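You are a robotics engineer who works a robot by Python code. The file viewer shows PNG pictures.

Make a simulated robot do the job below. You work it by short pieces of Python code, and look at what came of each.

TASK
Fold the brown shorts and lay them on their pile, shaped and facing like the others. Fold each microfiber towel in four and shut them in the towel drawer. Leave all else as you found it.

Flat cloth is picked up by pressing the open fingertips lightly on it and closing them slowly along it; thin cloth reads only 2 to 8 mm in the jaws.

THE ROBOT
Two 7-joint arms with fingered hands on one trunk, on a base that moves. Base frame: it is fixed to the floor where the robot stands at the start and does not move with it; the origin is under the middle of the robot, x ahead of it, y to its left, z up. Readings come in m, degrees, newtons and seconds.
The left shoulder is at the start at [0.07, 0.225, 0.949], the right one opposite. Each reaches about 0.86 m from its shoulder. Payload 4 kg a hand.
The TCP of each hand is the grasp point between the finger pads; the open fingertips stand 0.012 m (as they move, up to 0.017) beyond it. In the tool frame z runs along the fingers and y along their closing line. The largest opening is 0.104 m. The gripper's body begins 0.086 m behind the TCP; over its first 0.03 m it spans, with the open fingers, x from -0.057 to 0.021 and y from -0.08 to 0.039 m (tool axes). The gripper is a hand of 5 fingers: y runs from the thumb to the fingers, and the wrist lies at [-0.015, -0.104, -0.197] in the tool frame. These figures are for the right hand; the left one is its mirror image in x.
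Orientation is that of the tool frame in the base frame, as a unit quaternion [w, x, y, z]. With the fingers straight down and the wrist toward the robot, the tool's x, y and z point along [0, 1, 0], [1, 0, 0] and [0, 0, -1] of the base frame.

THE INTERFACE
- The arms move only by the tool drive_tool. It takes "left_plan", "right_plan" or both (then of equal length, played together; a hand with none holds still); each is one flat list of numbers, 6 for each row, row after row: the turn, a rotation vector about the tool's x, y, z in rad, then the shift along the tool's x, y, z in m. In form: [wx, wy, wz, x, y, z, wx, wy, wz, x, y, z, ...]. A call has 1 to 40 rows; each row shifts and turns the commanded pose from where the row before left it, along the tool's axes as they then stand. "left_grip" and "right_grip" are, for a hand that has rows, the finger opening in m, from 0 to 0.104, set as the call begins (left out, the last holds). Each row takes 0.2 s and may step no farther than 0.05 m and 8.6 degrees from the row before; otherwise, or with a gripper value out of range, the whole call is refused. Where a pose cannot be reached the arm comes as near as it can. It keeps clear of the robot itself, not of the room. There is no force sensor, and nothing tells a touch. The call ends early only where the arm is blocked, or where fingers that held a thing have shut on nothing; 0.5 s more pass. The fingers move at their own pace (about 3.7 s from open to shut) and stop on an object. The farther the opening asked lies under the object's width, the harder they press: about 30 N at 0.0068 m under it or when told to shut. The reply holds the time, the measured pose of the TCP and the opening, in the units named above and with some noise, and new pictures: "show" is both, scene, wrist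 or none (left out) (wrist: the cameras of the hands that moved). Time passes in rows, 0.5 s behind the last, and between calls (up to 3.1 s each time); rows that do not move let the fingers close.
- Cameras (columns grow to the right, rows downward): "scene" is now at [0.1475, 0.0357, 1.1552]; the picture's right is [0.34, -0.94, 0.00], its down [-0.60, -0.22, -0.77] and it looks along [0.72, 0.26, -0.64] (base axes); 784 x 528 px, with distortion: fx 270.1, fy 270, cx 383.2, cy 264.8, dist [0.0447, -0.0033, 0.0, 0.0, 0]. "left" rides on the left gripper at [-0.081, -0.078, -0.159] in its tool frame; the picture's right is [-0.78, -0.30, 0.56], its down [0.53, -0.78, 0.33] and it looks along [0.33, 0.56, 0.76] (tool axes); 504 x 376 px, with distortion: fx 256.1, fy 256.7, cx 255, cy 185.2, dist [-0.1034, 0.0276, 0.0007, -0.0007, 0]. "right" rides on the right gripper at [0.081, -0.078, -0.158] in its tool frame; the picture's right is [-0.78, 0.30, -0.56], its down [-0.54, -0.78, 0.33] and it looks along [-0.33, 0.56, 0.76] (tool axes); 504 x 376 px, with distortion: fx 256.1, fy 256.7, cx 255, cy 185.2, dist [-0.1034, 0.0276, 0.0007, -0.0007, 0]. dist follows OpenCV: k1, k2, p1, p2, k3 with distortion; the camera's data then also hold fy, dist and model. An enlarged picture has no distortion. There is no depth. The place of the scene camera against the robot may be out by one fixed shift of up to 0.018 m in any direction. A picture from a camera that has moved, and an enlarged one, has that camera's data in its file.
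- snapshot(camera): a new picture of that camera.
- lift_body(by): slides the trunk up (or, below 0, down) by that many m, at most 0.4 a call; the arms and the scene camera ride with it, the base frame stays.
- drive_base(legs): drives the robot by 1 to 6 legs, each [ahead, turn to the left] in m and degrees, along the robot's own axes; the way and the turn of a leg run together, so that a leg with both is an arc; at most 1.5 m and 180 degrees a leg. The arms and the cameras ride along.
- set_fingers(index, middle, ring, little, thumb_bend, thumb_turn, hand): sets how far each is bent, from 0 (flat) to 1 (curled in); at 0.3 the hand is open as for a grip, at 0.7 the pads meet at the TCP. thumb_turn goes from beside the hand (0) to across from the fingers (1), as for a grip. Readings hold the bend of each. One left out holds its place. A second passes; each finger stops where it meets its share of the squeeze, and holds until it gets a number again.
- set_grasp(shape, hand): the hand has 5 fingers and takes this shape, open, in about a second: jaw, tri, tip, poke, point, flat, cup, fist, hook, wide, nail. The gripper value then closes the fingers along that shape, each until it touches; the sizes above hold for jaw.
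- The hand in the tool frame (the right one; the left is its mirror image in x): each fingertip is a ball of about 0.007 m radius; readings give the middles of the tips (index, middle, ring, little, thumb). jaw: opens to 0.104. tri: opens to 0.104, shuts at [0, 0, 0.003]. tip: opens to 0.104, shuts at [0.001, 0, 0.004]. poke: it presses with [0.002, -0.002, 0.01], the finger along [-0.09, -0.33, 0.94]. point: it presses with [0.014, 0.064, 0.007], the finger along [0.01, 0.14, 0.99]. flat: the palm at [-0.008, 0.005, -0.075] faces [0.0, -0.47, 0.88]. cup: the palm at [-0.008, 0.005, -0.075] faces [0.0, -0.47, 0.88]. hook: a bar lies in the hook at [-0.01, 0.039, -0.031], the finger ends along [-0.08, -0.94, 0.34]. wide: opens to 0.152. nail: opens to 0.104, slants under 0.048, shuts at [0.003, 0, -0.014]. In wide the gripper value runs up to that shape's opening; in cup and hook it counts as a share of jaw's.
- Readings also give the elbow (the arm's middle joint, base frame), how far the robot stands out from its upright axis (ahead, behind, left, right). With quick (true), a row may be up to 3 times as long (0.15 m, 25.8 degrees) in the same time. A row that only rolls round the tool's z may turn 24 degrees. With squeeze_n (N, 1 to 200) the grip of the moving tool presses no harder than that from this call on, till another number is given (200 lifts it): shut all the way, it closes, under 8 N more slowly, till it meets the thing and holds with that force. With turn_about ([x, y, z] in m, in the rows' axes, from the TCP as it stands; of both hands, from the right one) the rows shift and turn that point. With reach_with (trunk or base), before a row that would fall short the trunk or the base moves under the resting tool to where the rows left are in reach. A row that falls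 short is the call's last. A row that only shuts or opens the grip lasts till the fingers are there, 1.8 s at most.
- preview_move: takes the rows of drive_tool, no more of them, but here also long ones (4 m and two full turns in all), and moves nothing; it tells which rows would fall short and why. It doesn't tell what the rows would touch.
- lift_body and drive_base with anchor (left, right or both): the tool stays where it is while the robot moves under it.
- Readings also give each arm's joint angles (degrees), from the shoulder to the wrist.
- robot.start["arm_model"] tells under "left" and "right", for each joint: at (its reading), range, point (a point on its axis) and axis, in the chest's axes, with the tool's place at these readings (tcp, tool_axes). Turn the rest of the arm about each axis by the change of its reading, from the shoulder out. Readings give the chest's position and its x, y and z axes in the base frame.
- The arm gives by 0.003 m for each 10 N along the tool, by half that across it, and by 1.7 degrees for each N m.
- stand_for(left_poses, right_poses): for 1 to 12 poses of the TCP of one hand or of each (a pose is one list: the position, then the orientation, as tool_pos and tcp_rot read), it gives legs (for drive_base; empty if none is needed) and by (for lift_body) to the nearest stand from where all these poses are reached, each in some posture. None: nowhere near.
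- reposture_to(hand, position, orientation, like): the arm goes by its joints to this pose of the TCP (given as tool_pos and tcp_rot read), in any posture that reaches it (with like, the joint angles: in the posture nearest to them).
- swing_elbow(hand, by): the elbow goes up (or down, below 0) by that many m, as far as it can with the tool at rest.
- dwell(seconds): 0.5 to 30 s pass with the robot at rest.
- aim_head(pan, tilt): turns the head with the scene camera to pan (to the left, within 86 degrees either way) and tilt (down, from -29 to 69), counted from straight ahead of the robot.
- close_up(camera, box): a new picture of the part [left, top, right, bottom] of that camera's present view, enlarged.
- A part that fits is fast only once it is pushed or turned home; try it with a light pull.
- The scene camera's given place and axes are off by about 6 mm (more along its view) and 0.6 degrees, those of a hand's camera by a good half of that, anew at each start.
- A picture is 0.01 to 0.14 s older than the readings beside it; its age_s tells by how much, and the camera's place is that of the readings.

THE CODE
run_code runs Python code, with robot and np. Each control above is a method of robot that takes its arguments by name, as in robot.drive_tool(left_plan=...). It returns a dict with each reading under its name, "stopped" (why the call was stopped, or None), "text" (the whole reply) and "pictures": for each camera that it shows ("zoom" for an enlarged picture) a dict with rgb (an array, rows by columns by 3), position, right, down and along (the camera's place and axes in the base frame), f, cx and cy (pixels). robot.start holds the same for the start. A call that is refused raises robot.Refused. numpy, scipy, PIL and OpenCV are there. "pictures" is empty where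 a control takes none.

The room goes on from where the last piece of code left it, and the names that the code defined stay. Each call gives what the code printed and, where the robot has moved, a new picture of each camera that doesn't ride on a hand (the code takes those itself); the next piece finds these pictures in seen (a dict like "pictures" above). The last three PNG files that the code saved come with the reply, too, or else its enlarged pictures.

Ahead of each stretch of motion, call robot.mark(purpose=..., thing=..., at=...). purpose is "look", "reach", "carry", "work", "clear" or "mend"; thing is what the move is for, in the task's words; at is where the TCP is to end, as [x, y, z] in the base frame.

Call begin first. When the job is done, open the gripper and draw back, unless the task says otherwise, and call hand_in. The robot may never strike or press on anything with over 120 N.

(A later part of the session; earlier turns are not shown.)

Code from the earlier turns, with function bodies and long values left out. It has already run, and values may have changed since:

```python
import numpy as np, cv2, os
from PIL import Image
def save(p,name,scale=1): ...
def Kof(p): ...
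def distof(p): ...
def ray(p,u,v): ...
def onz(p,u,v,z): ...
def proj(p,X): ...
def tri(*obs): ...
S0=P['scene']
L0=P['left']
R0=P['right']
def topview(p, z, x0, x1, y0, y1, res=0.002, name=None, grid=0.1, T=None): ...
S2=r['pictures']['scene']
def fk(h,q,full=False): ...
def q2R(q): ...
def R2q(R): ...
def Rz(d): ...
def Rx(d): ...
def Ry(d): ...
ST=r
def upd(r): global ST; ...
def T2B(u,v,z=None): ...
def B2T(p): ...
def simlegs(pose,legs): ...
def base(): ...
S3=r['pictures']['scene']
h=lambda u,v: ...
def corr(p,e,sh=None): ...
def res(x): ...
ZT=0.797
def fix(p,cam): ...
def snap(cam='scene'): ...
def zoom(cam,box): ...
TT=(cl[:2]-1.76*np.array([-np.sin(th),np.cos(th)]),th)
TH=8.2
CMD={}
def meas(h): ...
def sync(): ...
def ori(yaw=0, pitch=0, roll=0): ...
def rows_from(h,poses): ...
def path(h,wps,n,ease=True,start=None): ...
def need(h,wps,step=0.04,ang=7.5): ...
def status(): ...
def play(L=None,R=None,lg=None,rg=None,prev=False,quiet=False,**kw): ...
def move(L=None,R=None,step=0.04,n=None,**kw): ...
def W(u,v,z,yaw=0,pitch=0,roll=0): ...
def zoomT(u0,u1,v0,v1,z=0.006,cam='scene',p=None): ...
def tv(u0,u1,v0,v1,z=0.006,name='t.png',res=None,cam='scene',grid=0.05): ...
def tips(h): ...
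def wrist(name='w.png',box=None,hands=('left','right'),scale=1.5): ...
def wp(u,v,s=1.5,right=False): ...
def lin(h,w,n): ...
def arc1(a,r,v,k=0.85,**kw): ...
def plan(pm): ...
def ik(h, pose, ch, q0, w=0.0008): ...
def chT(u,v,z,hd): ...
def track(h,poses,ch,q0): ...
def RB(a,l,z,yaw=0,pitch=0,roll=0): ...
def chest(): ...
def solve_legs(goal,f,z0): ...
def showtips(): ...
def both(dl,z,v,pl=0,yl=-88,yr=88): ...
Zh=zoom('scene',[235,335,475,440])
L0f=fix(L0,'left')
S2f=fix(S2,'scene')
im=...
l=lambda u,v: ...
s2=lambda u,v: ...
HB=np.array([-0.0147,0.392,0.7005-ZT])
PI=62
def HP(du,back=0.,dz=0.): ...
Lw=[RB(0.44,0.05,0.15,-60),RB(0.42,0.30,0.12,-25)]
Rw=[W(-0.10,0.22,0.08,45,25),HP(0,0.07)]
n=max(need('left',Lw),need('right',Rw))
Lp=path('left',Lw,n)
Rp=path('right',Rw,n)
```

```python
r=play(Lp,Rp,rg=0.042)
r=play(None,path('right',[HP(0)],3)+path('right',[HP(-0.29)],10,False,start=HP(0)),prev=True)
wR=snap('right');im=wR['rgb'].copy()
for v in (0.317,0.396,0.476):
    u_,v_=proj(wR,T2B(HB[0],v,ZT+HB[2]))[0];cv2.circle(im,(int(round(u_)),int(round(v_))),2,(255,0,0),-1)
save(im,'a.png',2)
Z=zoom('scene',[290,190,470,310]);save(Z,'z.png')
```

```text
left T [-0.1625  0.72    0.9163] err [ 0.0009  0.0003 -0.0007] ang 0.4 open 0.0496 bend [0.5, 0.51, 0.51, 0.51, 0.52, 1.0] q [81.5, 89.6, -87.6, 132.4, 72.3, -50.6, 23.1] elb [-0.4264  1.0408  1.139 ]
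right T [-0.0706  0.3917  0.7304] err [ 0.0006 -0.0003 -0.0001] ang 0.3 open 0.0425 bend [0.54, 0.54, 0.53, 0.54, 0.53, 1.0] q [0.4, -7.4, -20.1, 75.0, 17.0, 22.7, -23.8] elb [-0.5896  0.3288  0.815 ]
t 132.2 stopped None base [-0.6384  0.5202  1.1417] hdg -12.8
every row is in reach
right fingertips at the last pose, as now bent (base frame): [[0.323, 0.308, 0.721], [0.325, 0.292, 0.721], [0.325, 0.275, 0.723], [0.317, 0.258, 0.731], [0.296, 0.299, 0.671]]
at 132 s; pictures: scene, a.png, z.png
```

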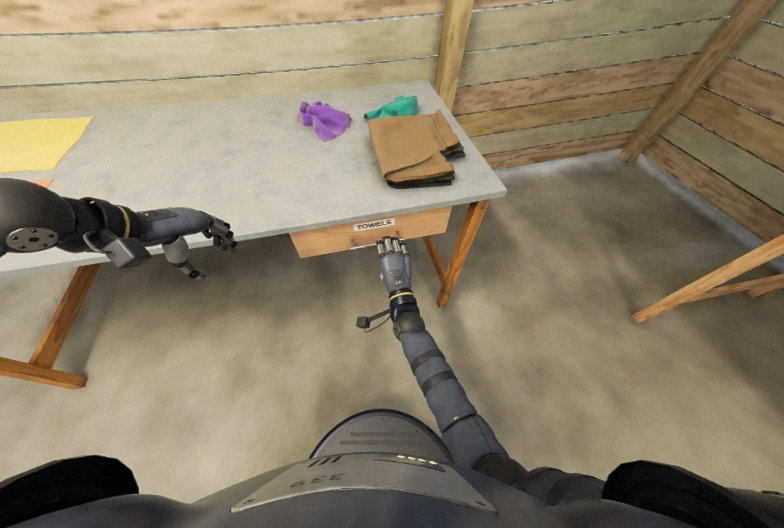

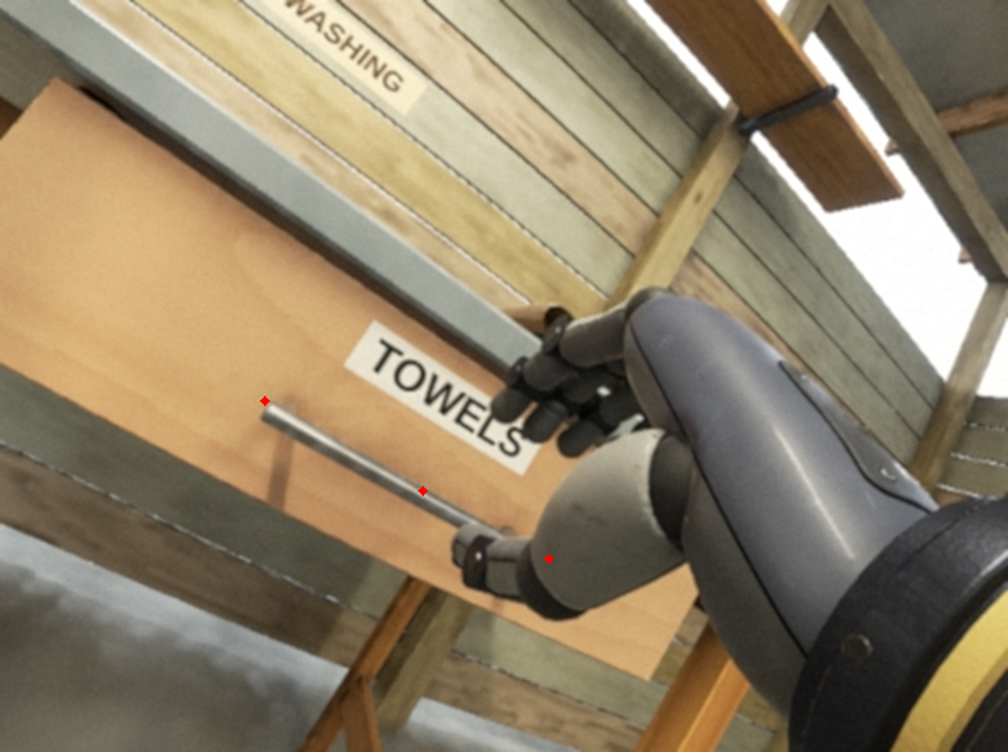

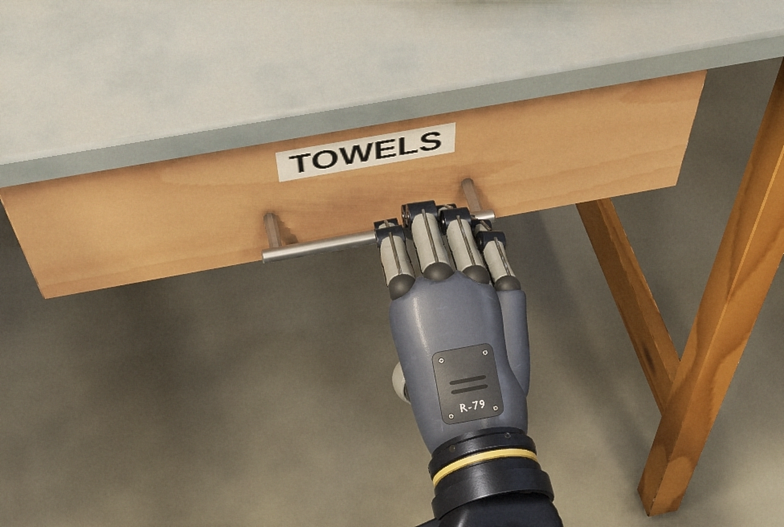

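```python
X,e=tri((wR,*h(264,411)),(Z,262,256),(Zh,316,351));print(B2T(X),e)
Xb=B2T(X);HB=np.array([Xb[0],0.405,Xb[2]-ZT])
Rp=path('right',[HP(0,0.03),HP(0)],6)
r=play(None,Rp)
r=play(None,[CMD['right']]*2,rg=0)
print(ST['right_fingertips'])
w2=wrist('w2.png',[120,100,420,330],hands=('right',),scale=2)
```

```text
[-0.0144  0.4764  0.6964] [0.002267879836180543, 0.001476720691664077, 0.0012601032765478634]
left T [-0.1627  0.7201  0.9163] err [ 0.0008  0.0003 -0.0007] ang 0.4 open 0.0496 bend [0.5, 0.51, 0.51, 0.51, 0.52, 1.0] q [81.5, 89.6, -87.6, 132.4, 72.2, -50.6, 23.1] elb [-0.4254  1.0406  1.139 ]
right T [-0.0092  0.4049  0.6936] err [-0.0001 -0.0001 -0.    ] ang 0.2 open 0.0425 bend [0.54, 0.54, 0.53, 0.54, 0.53, 1.0] q [18.2, -6.1, -33.3, 47.9, 37.0, 37.1, -29.1] elb [-0.4951  0.304   0.836 ]
t 133.9 stopped None base [-0.6385  0.5205  1.1418] hdg -12.8
left T [-0.1621  0.7204  0.916 ] err [ 0.0014  0.0007 -0.001 ] ang 0.4 open 0.0496 bend [0.5, 0.51, 0.51, 0.51, 0.52, 1.0] q [81.5, 89.6, -87.6, 132.4, 72.3, -50.6, 23.1] elb [-0.4254  1.0406  1.139 ]
right T [-0.0085  0.4053  0.6907] err [ 0.0005  0.0003 -0.0029] ang 1.3 open 0.004 bend [0.71, 0.71, 0.68, 0.7, 0.72, 1.0] q [18.3, -6.6, -32.9, 47.1, 36.7, 37.5, -30.2] elb [-0.4937  0.3069  0.837 ]
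t 136.9 stopped None base [-0.6378  0.5209  1.1417] hdg -12.8
[[0.0015, 0.0055, 0.0023], [-0.0108, 0.0058, 0.0018], [-0.0271, 0.0111, -0.0011], [-0.0427, 0.0094, -0.0129], [-0.0007, -0.0024, 0.0009]]
at 137 s; pictures: scene, w2.png
```

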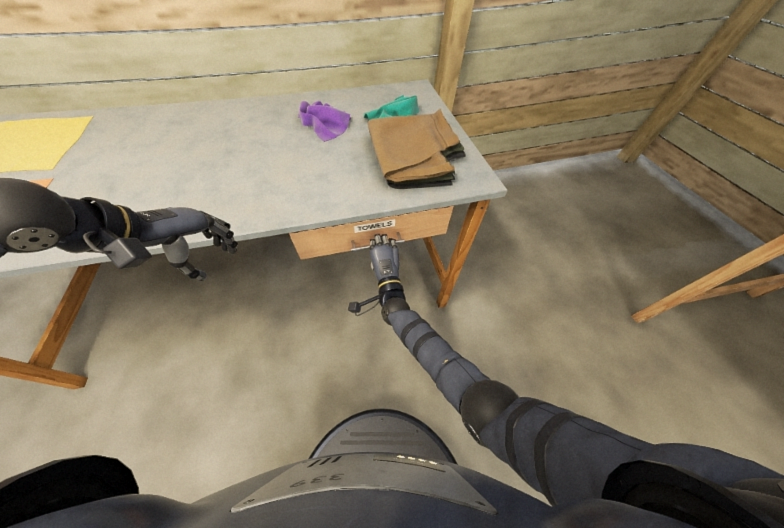

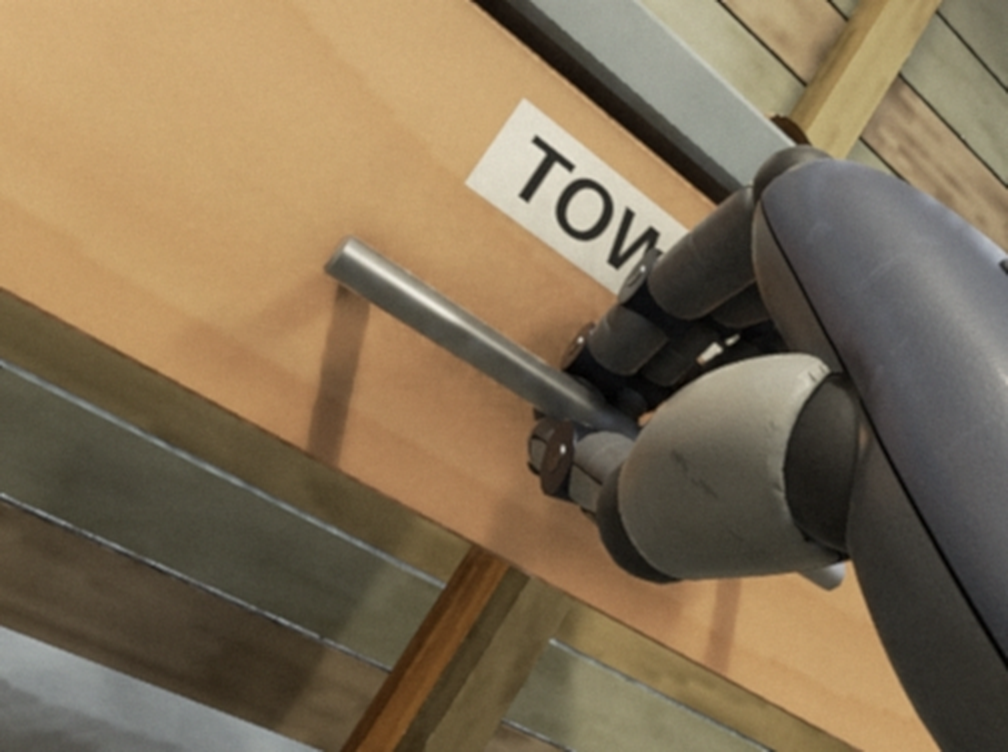

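```python
HB[2]-=0.002
robot.mark(purpose='work',thing='pull the towel drawer open',at=[float(a) for a in HP(-0.26)[0]])
r=move(R=[HP(-0.24)],step=0.025)
print(ST['right_fingertips'])
Z=zoom('scene',[260,190,520,365]);save(Z,'z.png')
w2=wrist('w2.png')
```

```text
left T [-0.1623  0.7196  0.9162] err [ 0.0012 -0.0001 -0.0008] ang 0.4 open 0.0496 bend [0.5, 0.51, 0.51, 0.51, 0.52, 1.0] q [81.5, 89.6, -87.5, 132.4, 72.3, -50.7, 23.1] elb [-0.4254  1.0406  1.139 ]
right T [-0.247   0.4032  0.6908] err [ 0.0021 -0.0018 -0.0008] ang 1.2 open 0.0028 bend [0.71, 0.71, 0.69, 0.7, 0.72, 1.0] q [-17.7, 11.5, -39.7, 88.8, 43.2, 42.5, -43.8] elb [-0.7148  0.2518  0.826 ]
t 140.4 stopped None base [-0.638   0.5199  1.1413] hdg -12.8
[[0.0073, 0.0062, 0.0033], [-0.0108, 0.0058, 0.0018], [-0.0285, 0.0102, -0.0007], [-0.0444, 0.0089, -0.0115], [-0.0011, -0.0026, 0.0011]]
at 140 s; pictures: scene, z.png, w2.png
```

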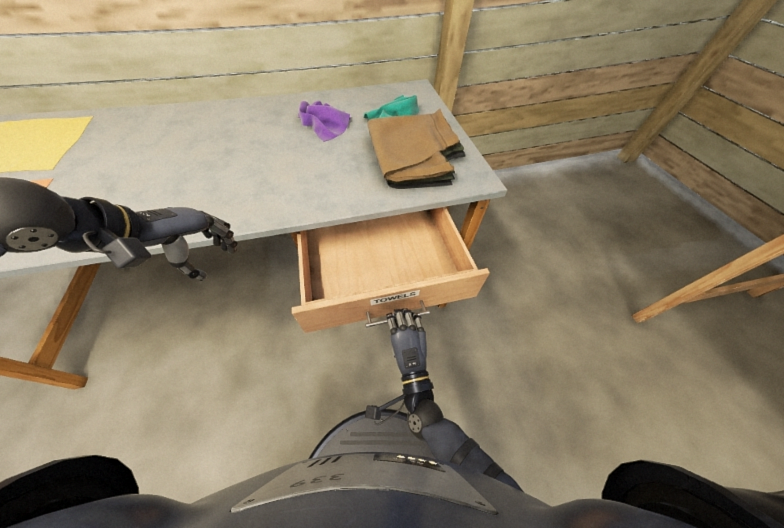

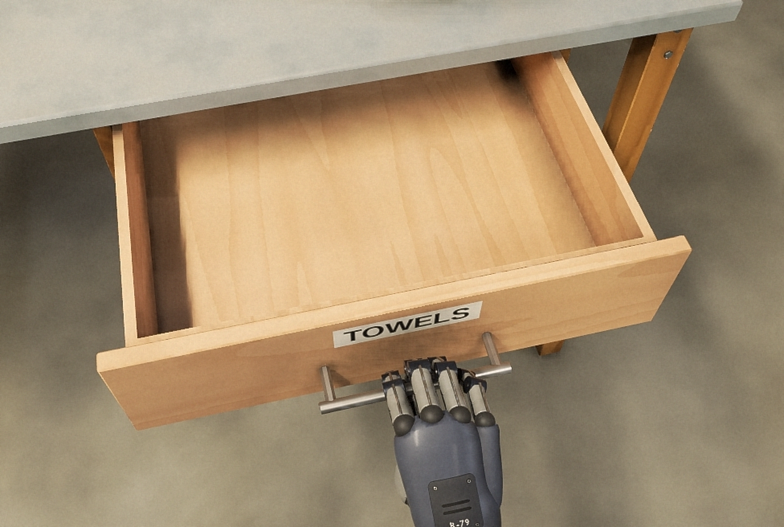

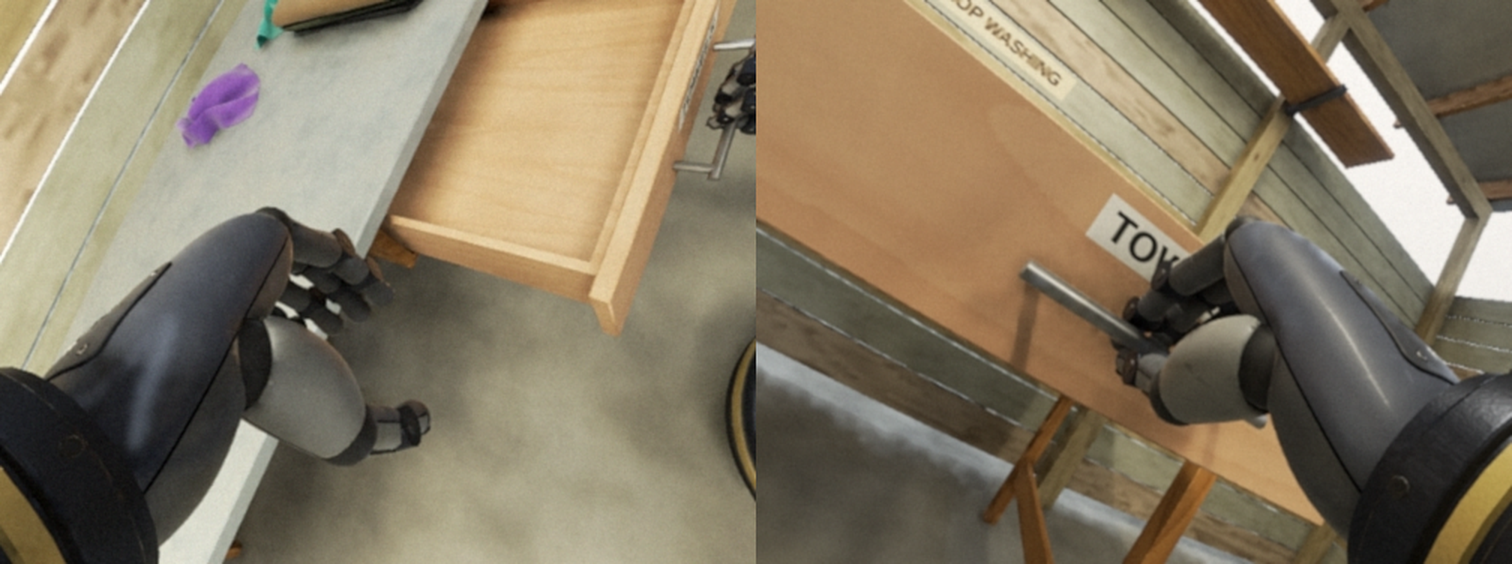

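```python
r=move(R=[HP(-0.285)],step=0.012)
Zd1=zoom('scene',[260,190,520,365]);save(Zd1,'z.png')
wl=zoom('left',[230,0,504,260]);save(wl,'l.png',2)
```

```text
left T [-0.1622  0.7193  0.9163] err [ 0.0012 -0.0004 -0.0007] ang 0.3 open 0.0496 bend [0.5, 0.51, 0.51, 0.51, 0.52, 1.0] q [81.5, 89.6, -87.5, 132.4, 72.3, -50.7, 23.1] elb [-0.4254  1.0406  1.139 ]
right T [-0.2923  0.4021  0.691 ] err [ 0.0018 -0.0029 -0.0006] ang 1.3 open 0.0034 bend [0.71, 0.71, 0.69, 0.7, 0.72, 1.0] q [-23.5, 14.2, -40.5, 92.1, 41.5, 46.0, -43.5] elb [-0.7472  0.2444  0.839 ]
t 142.0 stopped None base [-0.6381  0.5196  1.1412] hdg -12.8
at 142 s; pictures: scene, z.png, l.png
```

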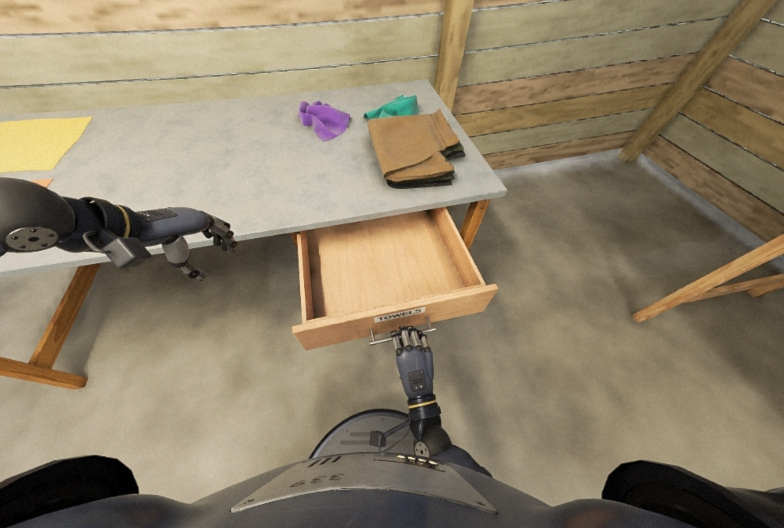

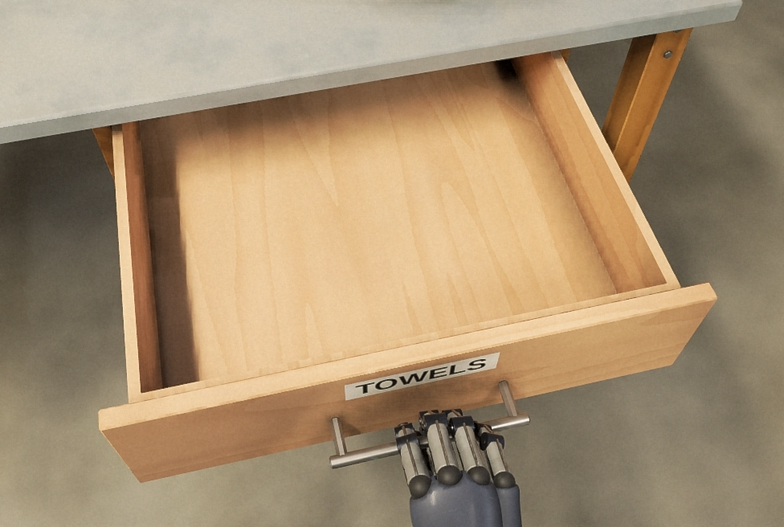

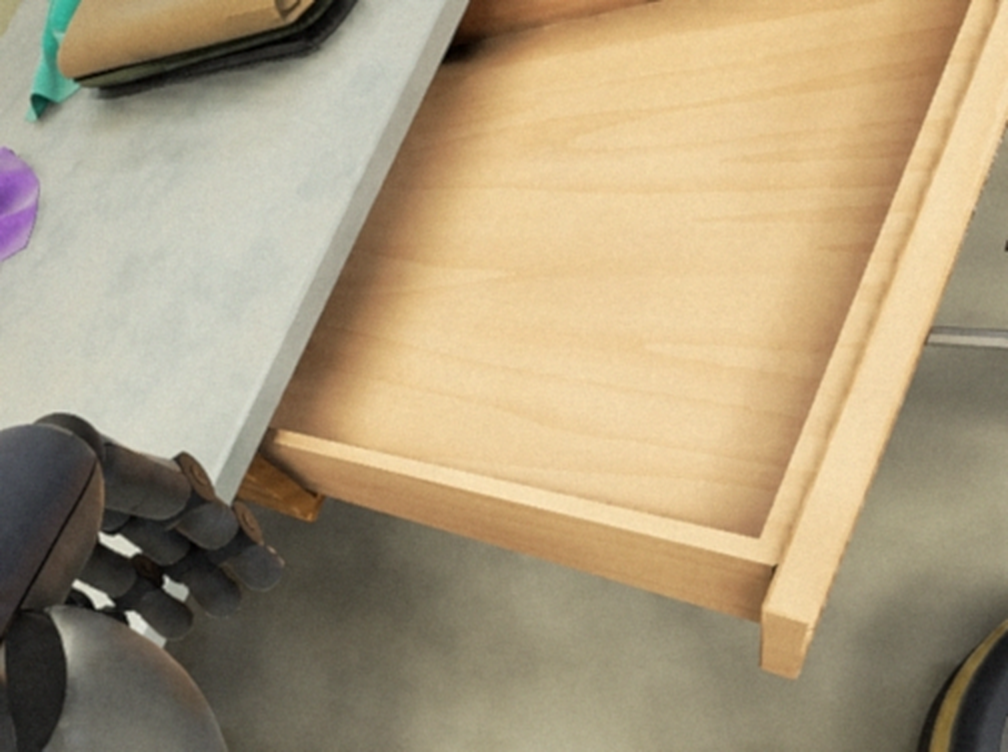

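```python
X,e=tri((Zd1,141,394),(wl,*h(760,538)));print('inner FL top',B2T(X),e);zt=X[2]
X,e=tri((Zd1,101,431),(wl,*h(812,622)));print('front top left',B2T(X),e)
print('inner FR top',B2T(onz(Zd1,667,284,zt)),B2T(onz(Zd1,551,53,zt)),'left',B2T(onz(Zd1,122,124,zt)))
for z in (0.64,0.65,0.66,0.67): print(z,[B2T(onz(Zd1,*uv,z))[:2] for uv in [(515,62),(617,292),(140,122),(163,388)]],B2T(onz(wl,*h(560,22),z))[:2])
a=HP(-0.285);b=(a[0]+Rz(TH)@[-0.045,0,0.012],a[1])
Rw=[b,(b[0]+Rz(TH)@[-0.01,-0.04,0.09],ori(-5,45)),RB(0.40,-0.24,0.13,0,10)]
n=need('right',Rw);Rp=[a]*5+path('right',Rw,n)
r=play(None,Rp,prev=True)
```

```text
inner FL top [-0.2458  0.5993  0.7623] [0.0015756282659975366, 0.0015756282659975193]
front top left [-0.2701  0.6272  0.7669] [0.0013310146813780795, 0.0013310146813781693]
inner FR top [-0.2434  0.1917  0.7623] [0.0224 0.1934 0.7623] left [0.0202 0.6026 0.7623]
0.64 [array([0.1364, 0.175 ]), array([-0.181 ,  0.1769]), array([0.1374, 0.609 ]), array([-0.1863,  0.6062])] [0.0381 0.1498]
0.65 [array([0.1267, 0.1796]), array([-0.186 ,  0.1815]), array([0.1277, 0.6071]), array([-0.1912,  0.6044])] [0.0309 0.1626]
0.66 [array([0.1171, 0.1842]), array([-0.191,  0.186]), array([0.118 , 0.6053]), array([-0.196 ,  0.6026])] [0.0238 0.1754]
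0.67 [array([0.1074, 0.1888]), array([-0.1959,  0.1906]), array([0.1084, 0.6034]), array([-0.2009,  0.6008])] [0.0166 0.1881]
right hand would fall short: row 13, 14, 15, 16, 17, 18, 19 (row 13: the arm would meet the robot's body; short by 0.026 m and 5.0 degrees; the last pose is in reach with the trunk moved by 0.1 m; with reach_with the robot looks for a place from which the rows are in reach)
right fingertips at the last pose, as now bent (base frame): [[0.341, 0.113, 0.926], [0.341, 0.095, 0.926], [0.341, 0.078, 0.929], [0.338, 0.063, 0.94], [0.331, 0.107, 0.925]]
at 142 s; pictures: scene
```

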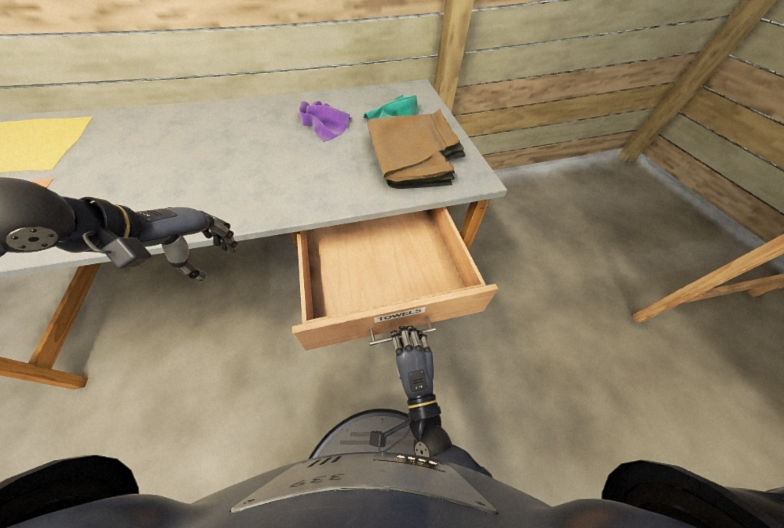

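```python
Rw=[b,(b[0]+Rz(TH)@[-0.005,-0.08,0.06],ori(0,52)),(b[0]+Rz(TH)@[0.04,-0.16,0.16],ori(5,30)),RB(0.47,-0.27,0.13,15,5)]
n=need('right',Rw);Rp=[a]*5+path('right',Rw,n)
r=play(None,Rp,prev=True)
if 'every row is in reach' in r['text']:
    robot.mark(purpose='clear',thing='handle of the towel drawer',at=[float(x) for x in Rw[-1][0]])
    r=play(None,Rp,rg=0.04)
```

```text
right hand would fall short: row 15, 16, 17, 18, 19, 20, 21, 22 (row 15: joint 4 at its end (1 is at the shoulder); short by 0.025 m and 4.0 degrees; another posture of the arm reaches the last pose; with reach_with the robot looks for a place from which the rows are in reach)
right fingertips at the last pose, as now bent (base frame): [[0.406, 0.079, 0.925], [0.41, 0.062, 0.925], [0.415, 0.045, 0.928], [0.417, 0.031, 0.94], [0.398, 0.071, 0.926]]
at 142 s; pictures: scene
```

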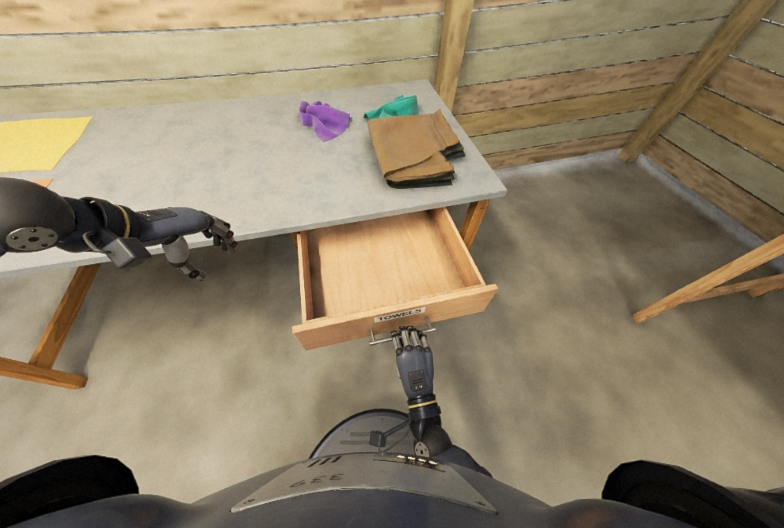

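```python
Rw=[b,W(-0.335,0.34,0.005,0,60),W(-0.245,0.25,0.09,3,45),RB(0.5,-0.27,0.13,15,8)]
n=need('right',Rw);Rp=[a]*5+path('right',Rw,n)
r=play(None,Rp,prev=True)
if 'every row is in reach' in r['text']:
    robot.mark(purpose='clear',thing='handle of the towel drawer',at=[float(x) for x in Rw[-1][0]])
    r=play(None,Rp,rg=0.04)
```

```text
every row is in reach
right fingertips at the last pose, as now bent (base frame): [[0.436, 0.077, 0.926], [0.44, 0.059, 0.926], [0.445, 0.043, 0.928], [0.446, 0.028, 0.94], [0.429, 0.068, 0.926]]
left T [-0.1626  0.7198  0.9163] err [ 0.0008  0.     -0.0007] ang 0.3 open 0.0496 bend [0.5, 0.51, 0.51, 0.51, 0.52, 1.0] q [81.5, 89.6, -87.6, 132.4, 72.3, -50.6, 23.1] elb [-0.4254  1.0406  1.139 ]
right T [-0.2091  0.1459  0.9263] err [ 0.0012  0.0004 -0.0007] ang 0.2 open 0.0391 bend [0.55, 0.55, 0.55, 0.55, 0.55, 1.0] q [19.7, 23.7, 6.3, 126.3, 35.4, -99.5, 0.5] elb [-0.5327  0.1276  0.865 ]
t 149.1 stopped None base [-0.6385  0.5202  1.1415] hdg -12.8
at 149 s; pictures: scene
```

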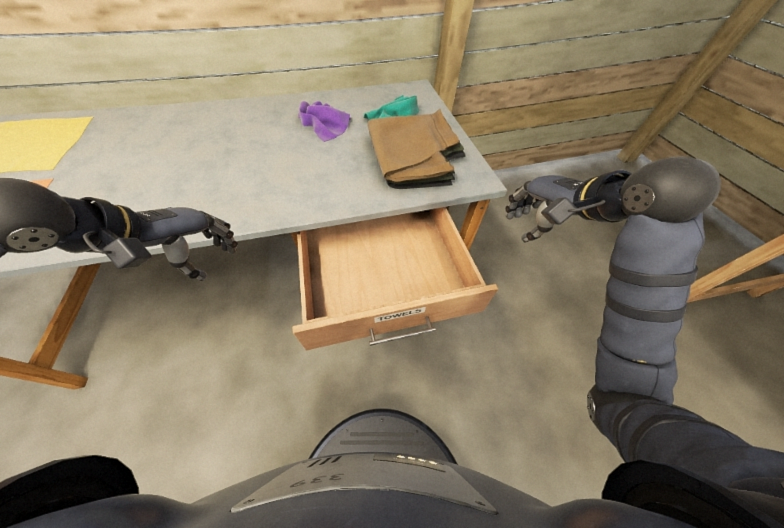

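```python
goal=np.r_[T2B(-0.46,1.41),TH]
legs=solve_legs(goal,lambda z:[[0,z[0]],[z[1],0],[0.25,z[2]]],[95,.7,-82]);print(legs)
robot.mark(purpose='reach',thing='orange microfiber towel',at=[float(x) for x in T2B(0.18,1.29,ZT+0.015)])
r=upd(robot.drive_base(legs=legs));sync();status()
Z6=tv(-0.03,0.75,1.1,1.75,z=0.005)
```

```text
[[0.0, 101.47116364148339], [0.7322142121557126, 0.0], [0.25, -88.67116364149028]]
left T [-0.0082  1.6944  0.9164] err [0. 0. 0.] ang 0.0 open 0.0496 bend [0.5, 0.51, 0.51, 0.51, 0.52, 1.0] q [81.3, 89.4, -87.4, 132.4, 72.2, -50.7, 23.2] elb [-0.3296  1.9573  1.139 ]
right T [0.0602 1.1227 0.9267] err [0. 0. 0.] ang 0.0 open 0.0391 bend [0.55, 0.55, 0.55, 0.55, 0.55, 1.0] q [19.7, 23.8, 6.4, 126.3, 35.5, -99.4, 0.5] elb [-0.2537  1.0401  0.865 ]
t 160.9 stopped None base [-0.4352  1.4044  1.1416] hdg -1.5
at 161 s; pictures: scene, t.png
```

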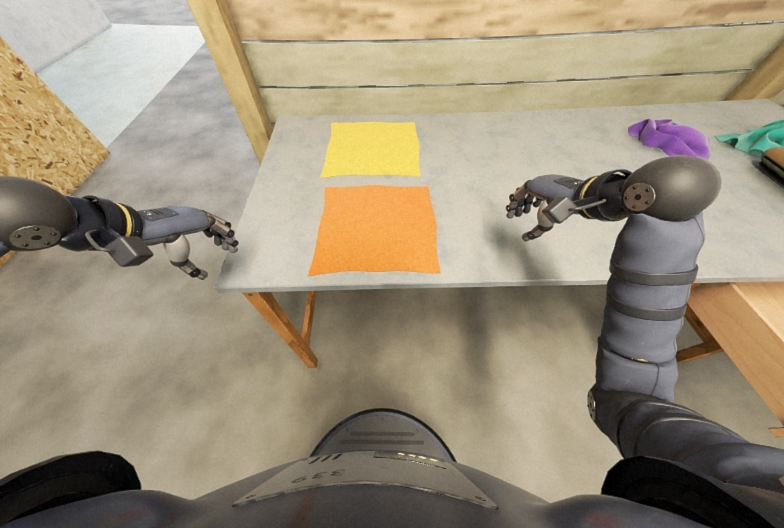

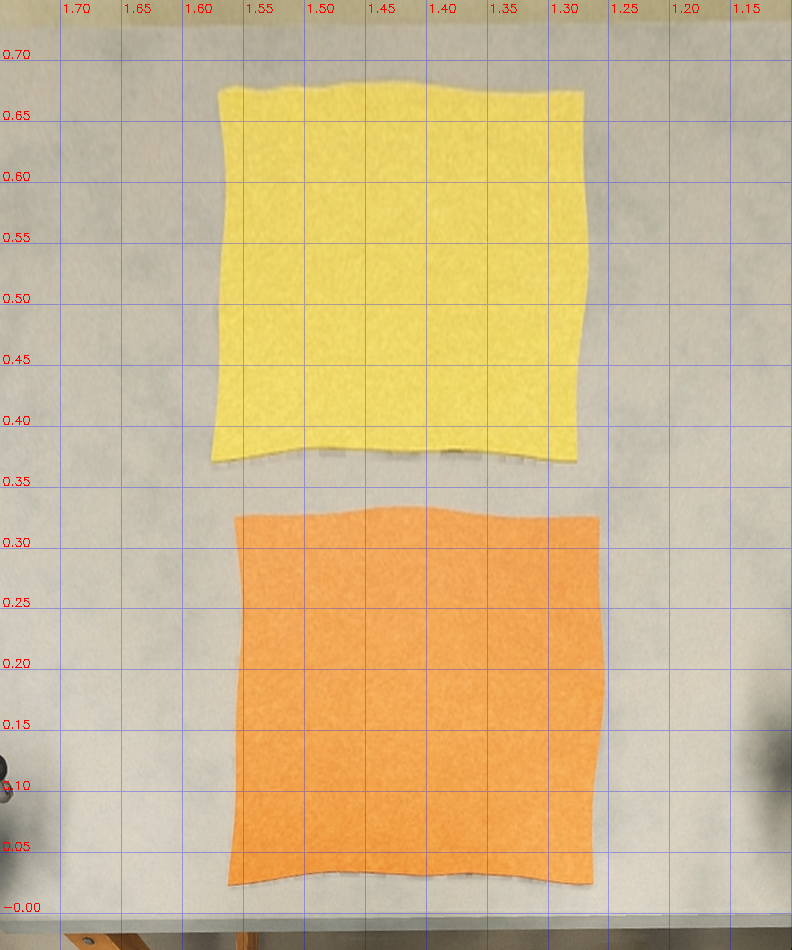

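```python
vL,vR,uM=1.528,1.285,0.1765
def two(u,z,p=1,dv=0): return W(u,vL-dv,z,0,p),W(u,vR+dv,z,0,p)
a,b=two(uM,0.045)
Lw=[W(0.11,1.59,0.10,-8,0),a];Rw=[W(0.13,1.22,0.10,4,3),b]
n=max(need('left',Lw),need('right',Rw));Lp=path('left',Lw,n);Rp=path('right',Rw,n)
seq=[two(uM,0.013),two(uM+.02,0.19),two(uM+.02,0.17,10),two(0.05,0.028,25),two(0.0,0.03,0)]
L2=[];R2=[];sl,sr=a,b
for x,y in seq:
    L2+=path('left',[x],4,False,sl);R2+=path('right',[y],4,False,sr);sl,sr=x,y
r=play(Lp+L2,Rp+R2,prev=True);print(n)
if 'every row is in reach' in r['text']:
    r=play(Lp,Rp,lg=0.04,rg=0.04)
    w=wrist('w.png')
    ims=[topview(w[k],ZT+0.005,-0.02,0.38,1.2,1.6,0.0007,None,T=TT,grid=0.05) for k in('left','right')];save(np.hstack(ims),'t.png')
```

```text
every row is in reach
left fingertips at the last pose, as now bent (base frame): [[0.475, 1.466, 0.824], [0.471, 1.483, 0.824], [0.469, 1.5, 0.828], [0.47, 1.515, 0.84], [0.409, 1.463, 0.824]]
right fingertips at the last pose, as now bent (base frame): [[0.502, 1.237, 0.824], [0.504, 1.22, 0.825], [0.508, 1.203, 0.828], [0.511, 1.188, 0.84], [0.448, 1.223, 0.825]]
10
left T [0.1761 1.5277 0.8423] err [-0.0004 -0.0003  0.0003] ang 0.2 open 0.0409 bend [0.55, 0.55, 0.55, 0.54, 0.54, 1.0] q [76.1, 37.6, -89.7, 98.5, 41.6, -68.5, 72.0] elb [-0.0905  1.8077  1.076 ]
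right T [0.1763 1.2852 0.8417] err [-0.0002  0.0002 -0.0003] ang 0.1 open 0.0391 bend [0.55, 0.55, 0.55, 0.55, 0.55, 1.0] q [37.9, 12.4, -32.1, 95.5, 11.0, -88.2, 31.4] elb [-0.1594  1.1124  0.896 ]
t 163.3 stopped None base [-0.4354  1.4046  1.1415] hdg -1.5
at 163 s; pictures: scene, w.png, t.png
```

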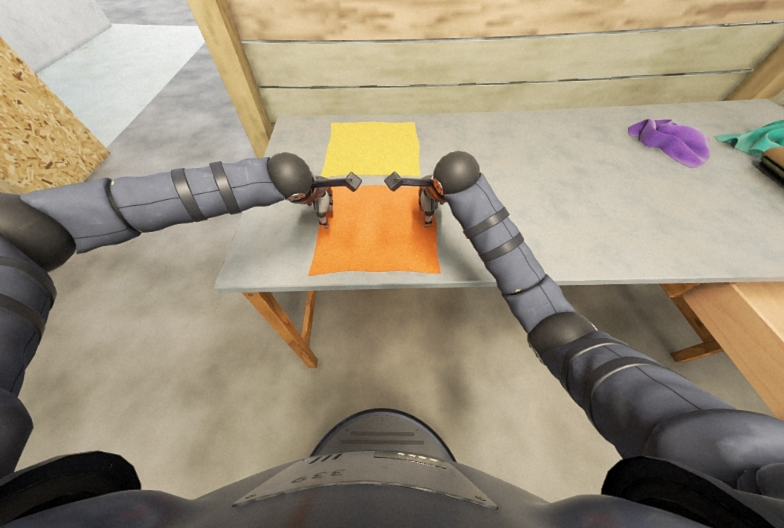

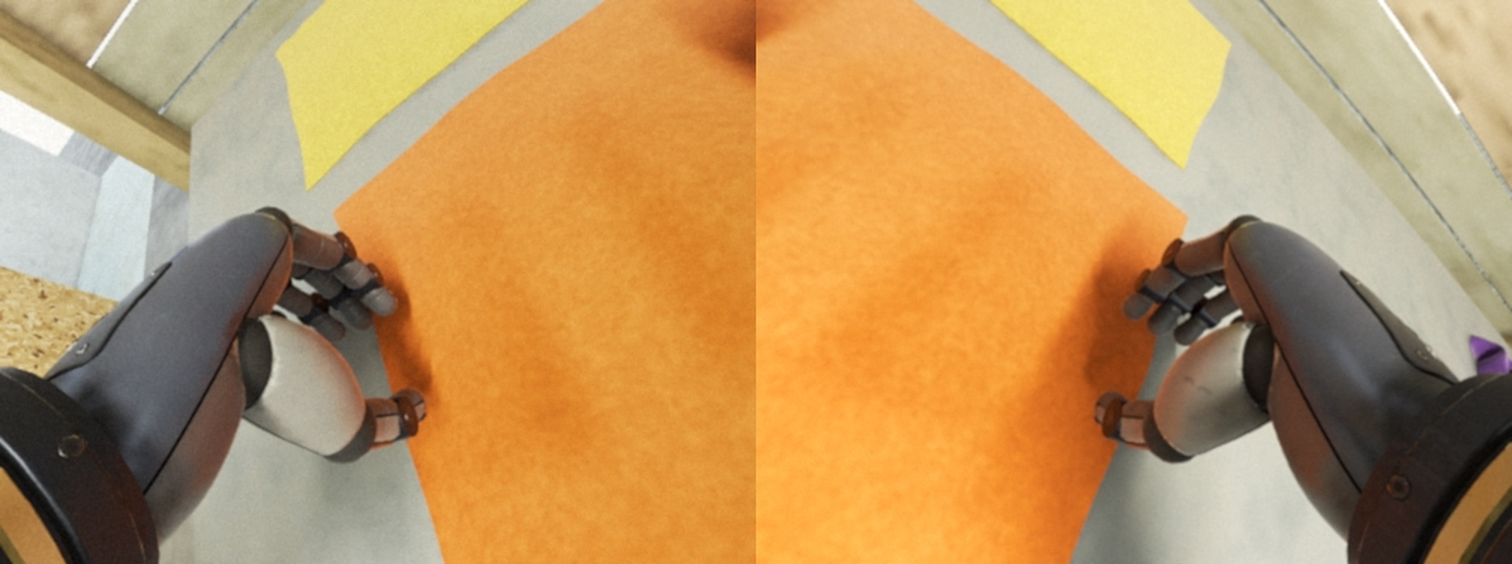

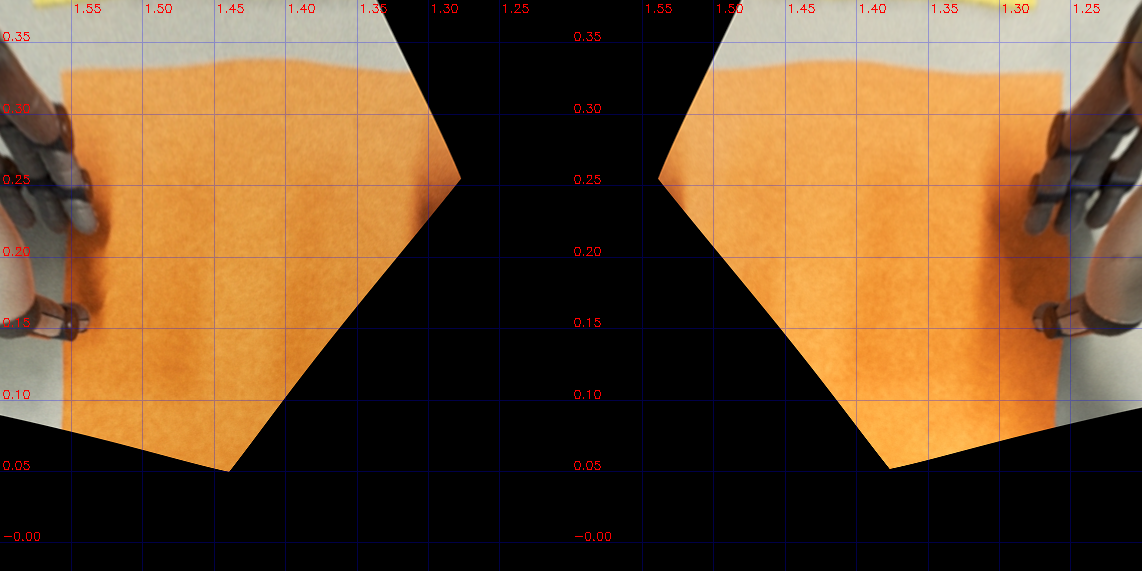

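```python
uM=0.178
a,b=two(uM,0.0132)
r=move(L=[a],R=[b],step=0.012);showtips()
r=play([a]*9,[b]*9,lg=0,rg=0);showtips()
w2=wrist('w2.png',[120,100,420,330])
Z=zoom('scene',[280,160,470,290]);save(Z,'z.png')
```

```text
left T [0.1777 1.5277 0.8129] err [-0.0003 -0.0003  0.0027] ang 0.3 open 0.0412 bend [0.55, 0.55, 0.55, 0.54, 0.54, 1.0] q [73.0, 36.6, -90.3, 95.8, 38.5, -65.7, 72.7] elb [-0.0922  1.8029  1.06  ]
right T [0.1774 1.2851 0.8135] err [-0.0006  0.0001  0.0033] ang 0.2 open 0.0397 bend [0.55, 0.55, 0.55, 0.55, 0.55, 1.0] q [35.6, 12.5, -32.6, 93.1, 9.9, -83.7, 31.6] elb [-0.1695  1.1129  0.888 ]
t 164.5 stopped None base [-0.4368  1.4048  1.1417] hdg -1.5
left [[0.205  1.5207 0.0057]
 [0.2046 1.539  0.0059]
 [0.2053 1.5563 0.0103]
 [0.15   1.5279 0.005 ]] [[-0.007, 0.0273, 0.0038], [0.0113, 0.0269, 0.0036], [0.0286, 0.0277, -0.0007], [0.043, 0.0299, -0.0123], [0.0002, -0.0277, 0.0033]]
right [[0.2047 1.2916 0.0059]
 [0.2045 1.2743 0.0068]
 [0.2058 1.2578 0.0103]
 [0.1498 1.2853 0.0056]] [[0.0065, 0.0273, 0.0042], [-0.0108, 0.0271, 0.0032], [-0.0273, 0.0284, -0.0003], [-0.0428, 0.0295, -0.0111], [0.0001, -0.0276, 0.0034]]
left T [0.1776 1.5268 0.8153] err [-0.0004 -0.0012  0.0051] ang 0.6 open 0.0 bend [0.67, 0.72, 0.72, 0.72, 0.7, 1.0] q [73.0, 36.7, -90.1, 96.0, 38.7, -65.5, 72.6] elb [-0.0922  1.8029  1.061 ]
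right T [0.1772 1.2858 0.8144] err [-0.0008  0.0008  0.0042] ang 0.5 open 0.0 bend [0.71, 0.71, 0.72, 0.72, 0.73, 1.0] q [35.6, 12.5, -32.7, 93.2, 9.7, -83.6, 31.7] elb [-0.1695  1.1129  0.887 ]
t 168.6 stopped None base [-0.4374  1.4047  1.1415] hdg -1.5
left [[0.1837 1.5188 0.0069]
 [0.1777 1.5398 0.008 ]
 [0.1769 1.5549 0.0107]
 [0.1706 1.5258 0.0072]] [[-0.0079, 0.006, 0.0046], [0.013, 0.0, 0.0032], [0.0281, -0.0008, 0.0004], [0.0427, 0.0019, -0.0115], [-0.001, -0.0071, 0.0039]]
right [[0.1765 1.2934 0.0086]
 [0.1804 1.2741 0.0056]
 [0.1763 1.257  0.0106]
 [0.1771 1.2839 0.0097]] [[0.0076, -0.0007, 0.0018], [-0.0117, 0.0031, 0.0049], [-0.0288, -0.0009, -0.0002], [-0.0424, 0.0009, -0.012], [-0.0019, -0.0001, 0.0007]]
at 169 s; pictures: scene, w2.png, z.png
```

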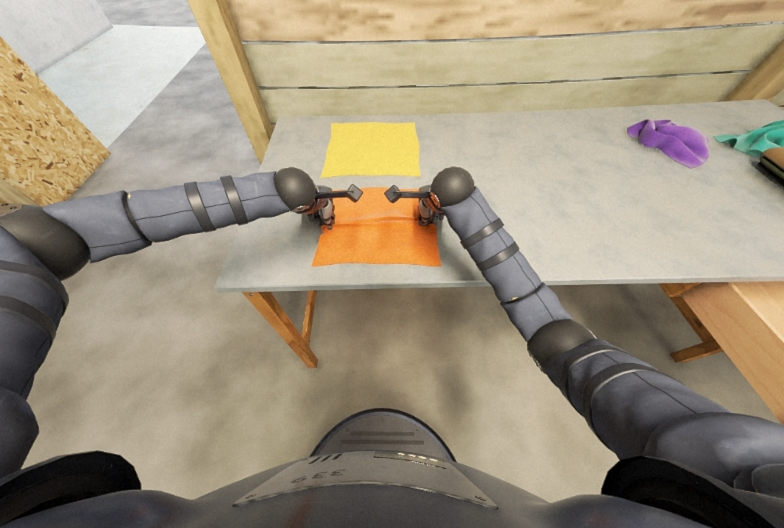

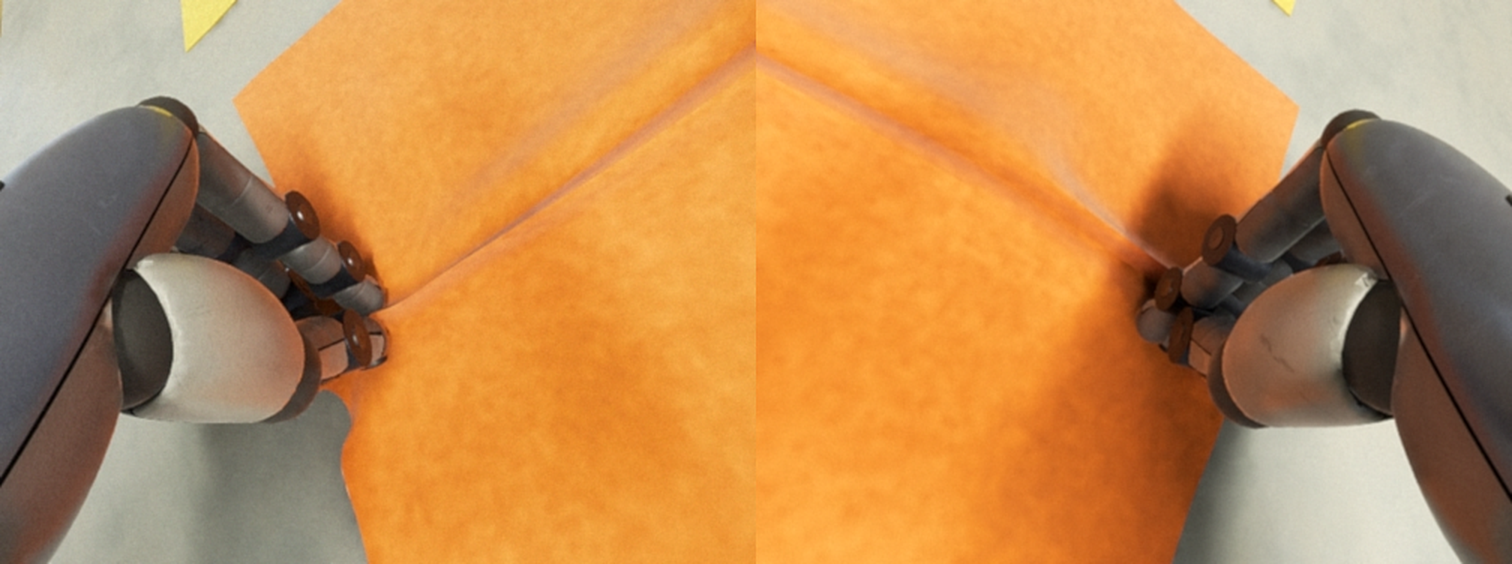

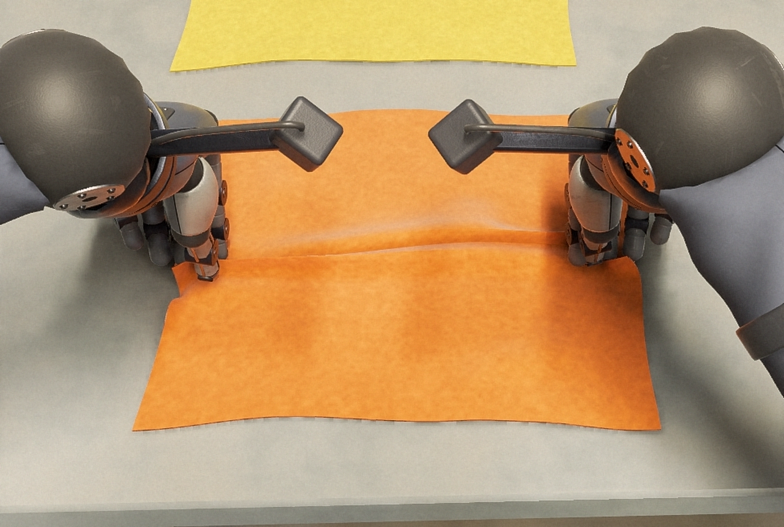

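```python
robot.mark(purpose='work',thing='fold the orange microfiber towel in half',at=[float(x) for x in T2B(0.06,vR,ZT+0.03)])
a,b=two(uM+0.004,0.06,0);c,d=two(uM+0.02,0.178,0)
r=move(L=[a,c],R=[b,d],step=0.025);showtips()
w2=wrist('w2.png')
Z=zoom('scene',[270,130,480,290]);save(Z,'z.png')
```

```text
left T [0.1976 1.5286 0.9753] err [-0.0004  0.0006  0.0003] ang 0.3 open 0.0 bend [0.65, 0.74, 0.71, 0.71, 0.7, 1.0] q [88.1, 36.3, -81.9, 95.0, 57.0, -78.1, 61.3] elb [-0.0784  1.8009  1.135 ]
right T [0.1976 1.285  0.9755] err [-0.0004 -0.      0.0005] ang 0.1 open 0.0 bend [0.71, 0.71, 0.72, 0.72, 0.73, 1.0] q [57.6, 13.1, -34.0, 91.8, 23.1, -101.3, 33.2] elb [-0.0904  1.1075  0.982 ]
t 171.1 stopped None base [-0.4354  1.4049  1.1415] hdg -1.5
left [[0.2058 1.521  0.1654]
 [0.194  1.5399 0.1719]
 [0.2013 1.5563 0.1716]
 [0.1994 1.528  0.1699]] [[-0.0076, 0.0082, 0.0059], [0.0112, -0.0036, -0.0007], [0.0277, 0.0037, -0.0005], [0.0421, 0.0043, -0.0116], [-0.0006, 0.0018, 0.0014]]
right [[0.1969 1.2925 0.1697]
 [0.2007 1.2732 0.1666]
 [0.1967 1.2562 0.1717]
 [0.1988 1.2831 0.1704]] [[0.0076, -0.0007, 0.0018], [-0.0117, 0.0031, 0.0049], [-0.0288, -0.0009, -0.0002], [-0.0424, 0.0009, -0.012], [-0.0019, 0.0012, 0.0011]]
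at 172 s; pictures: scene, w2.png, z.png
```

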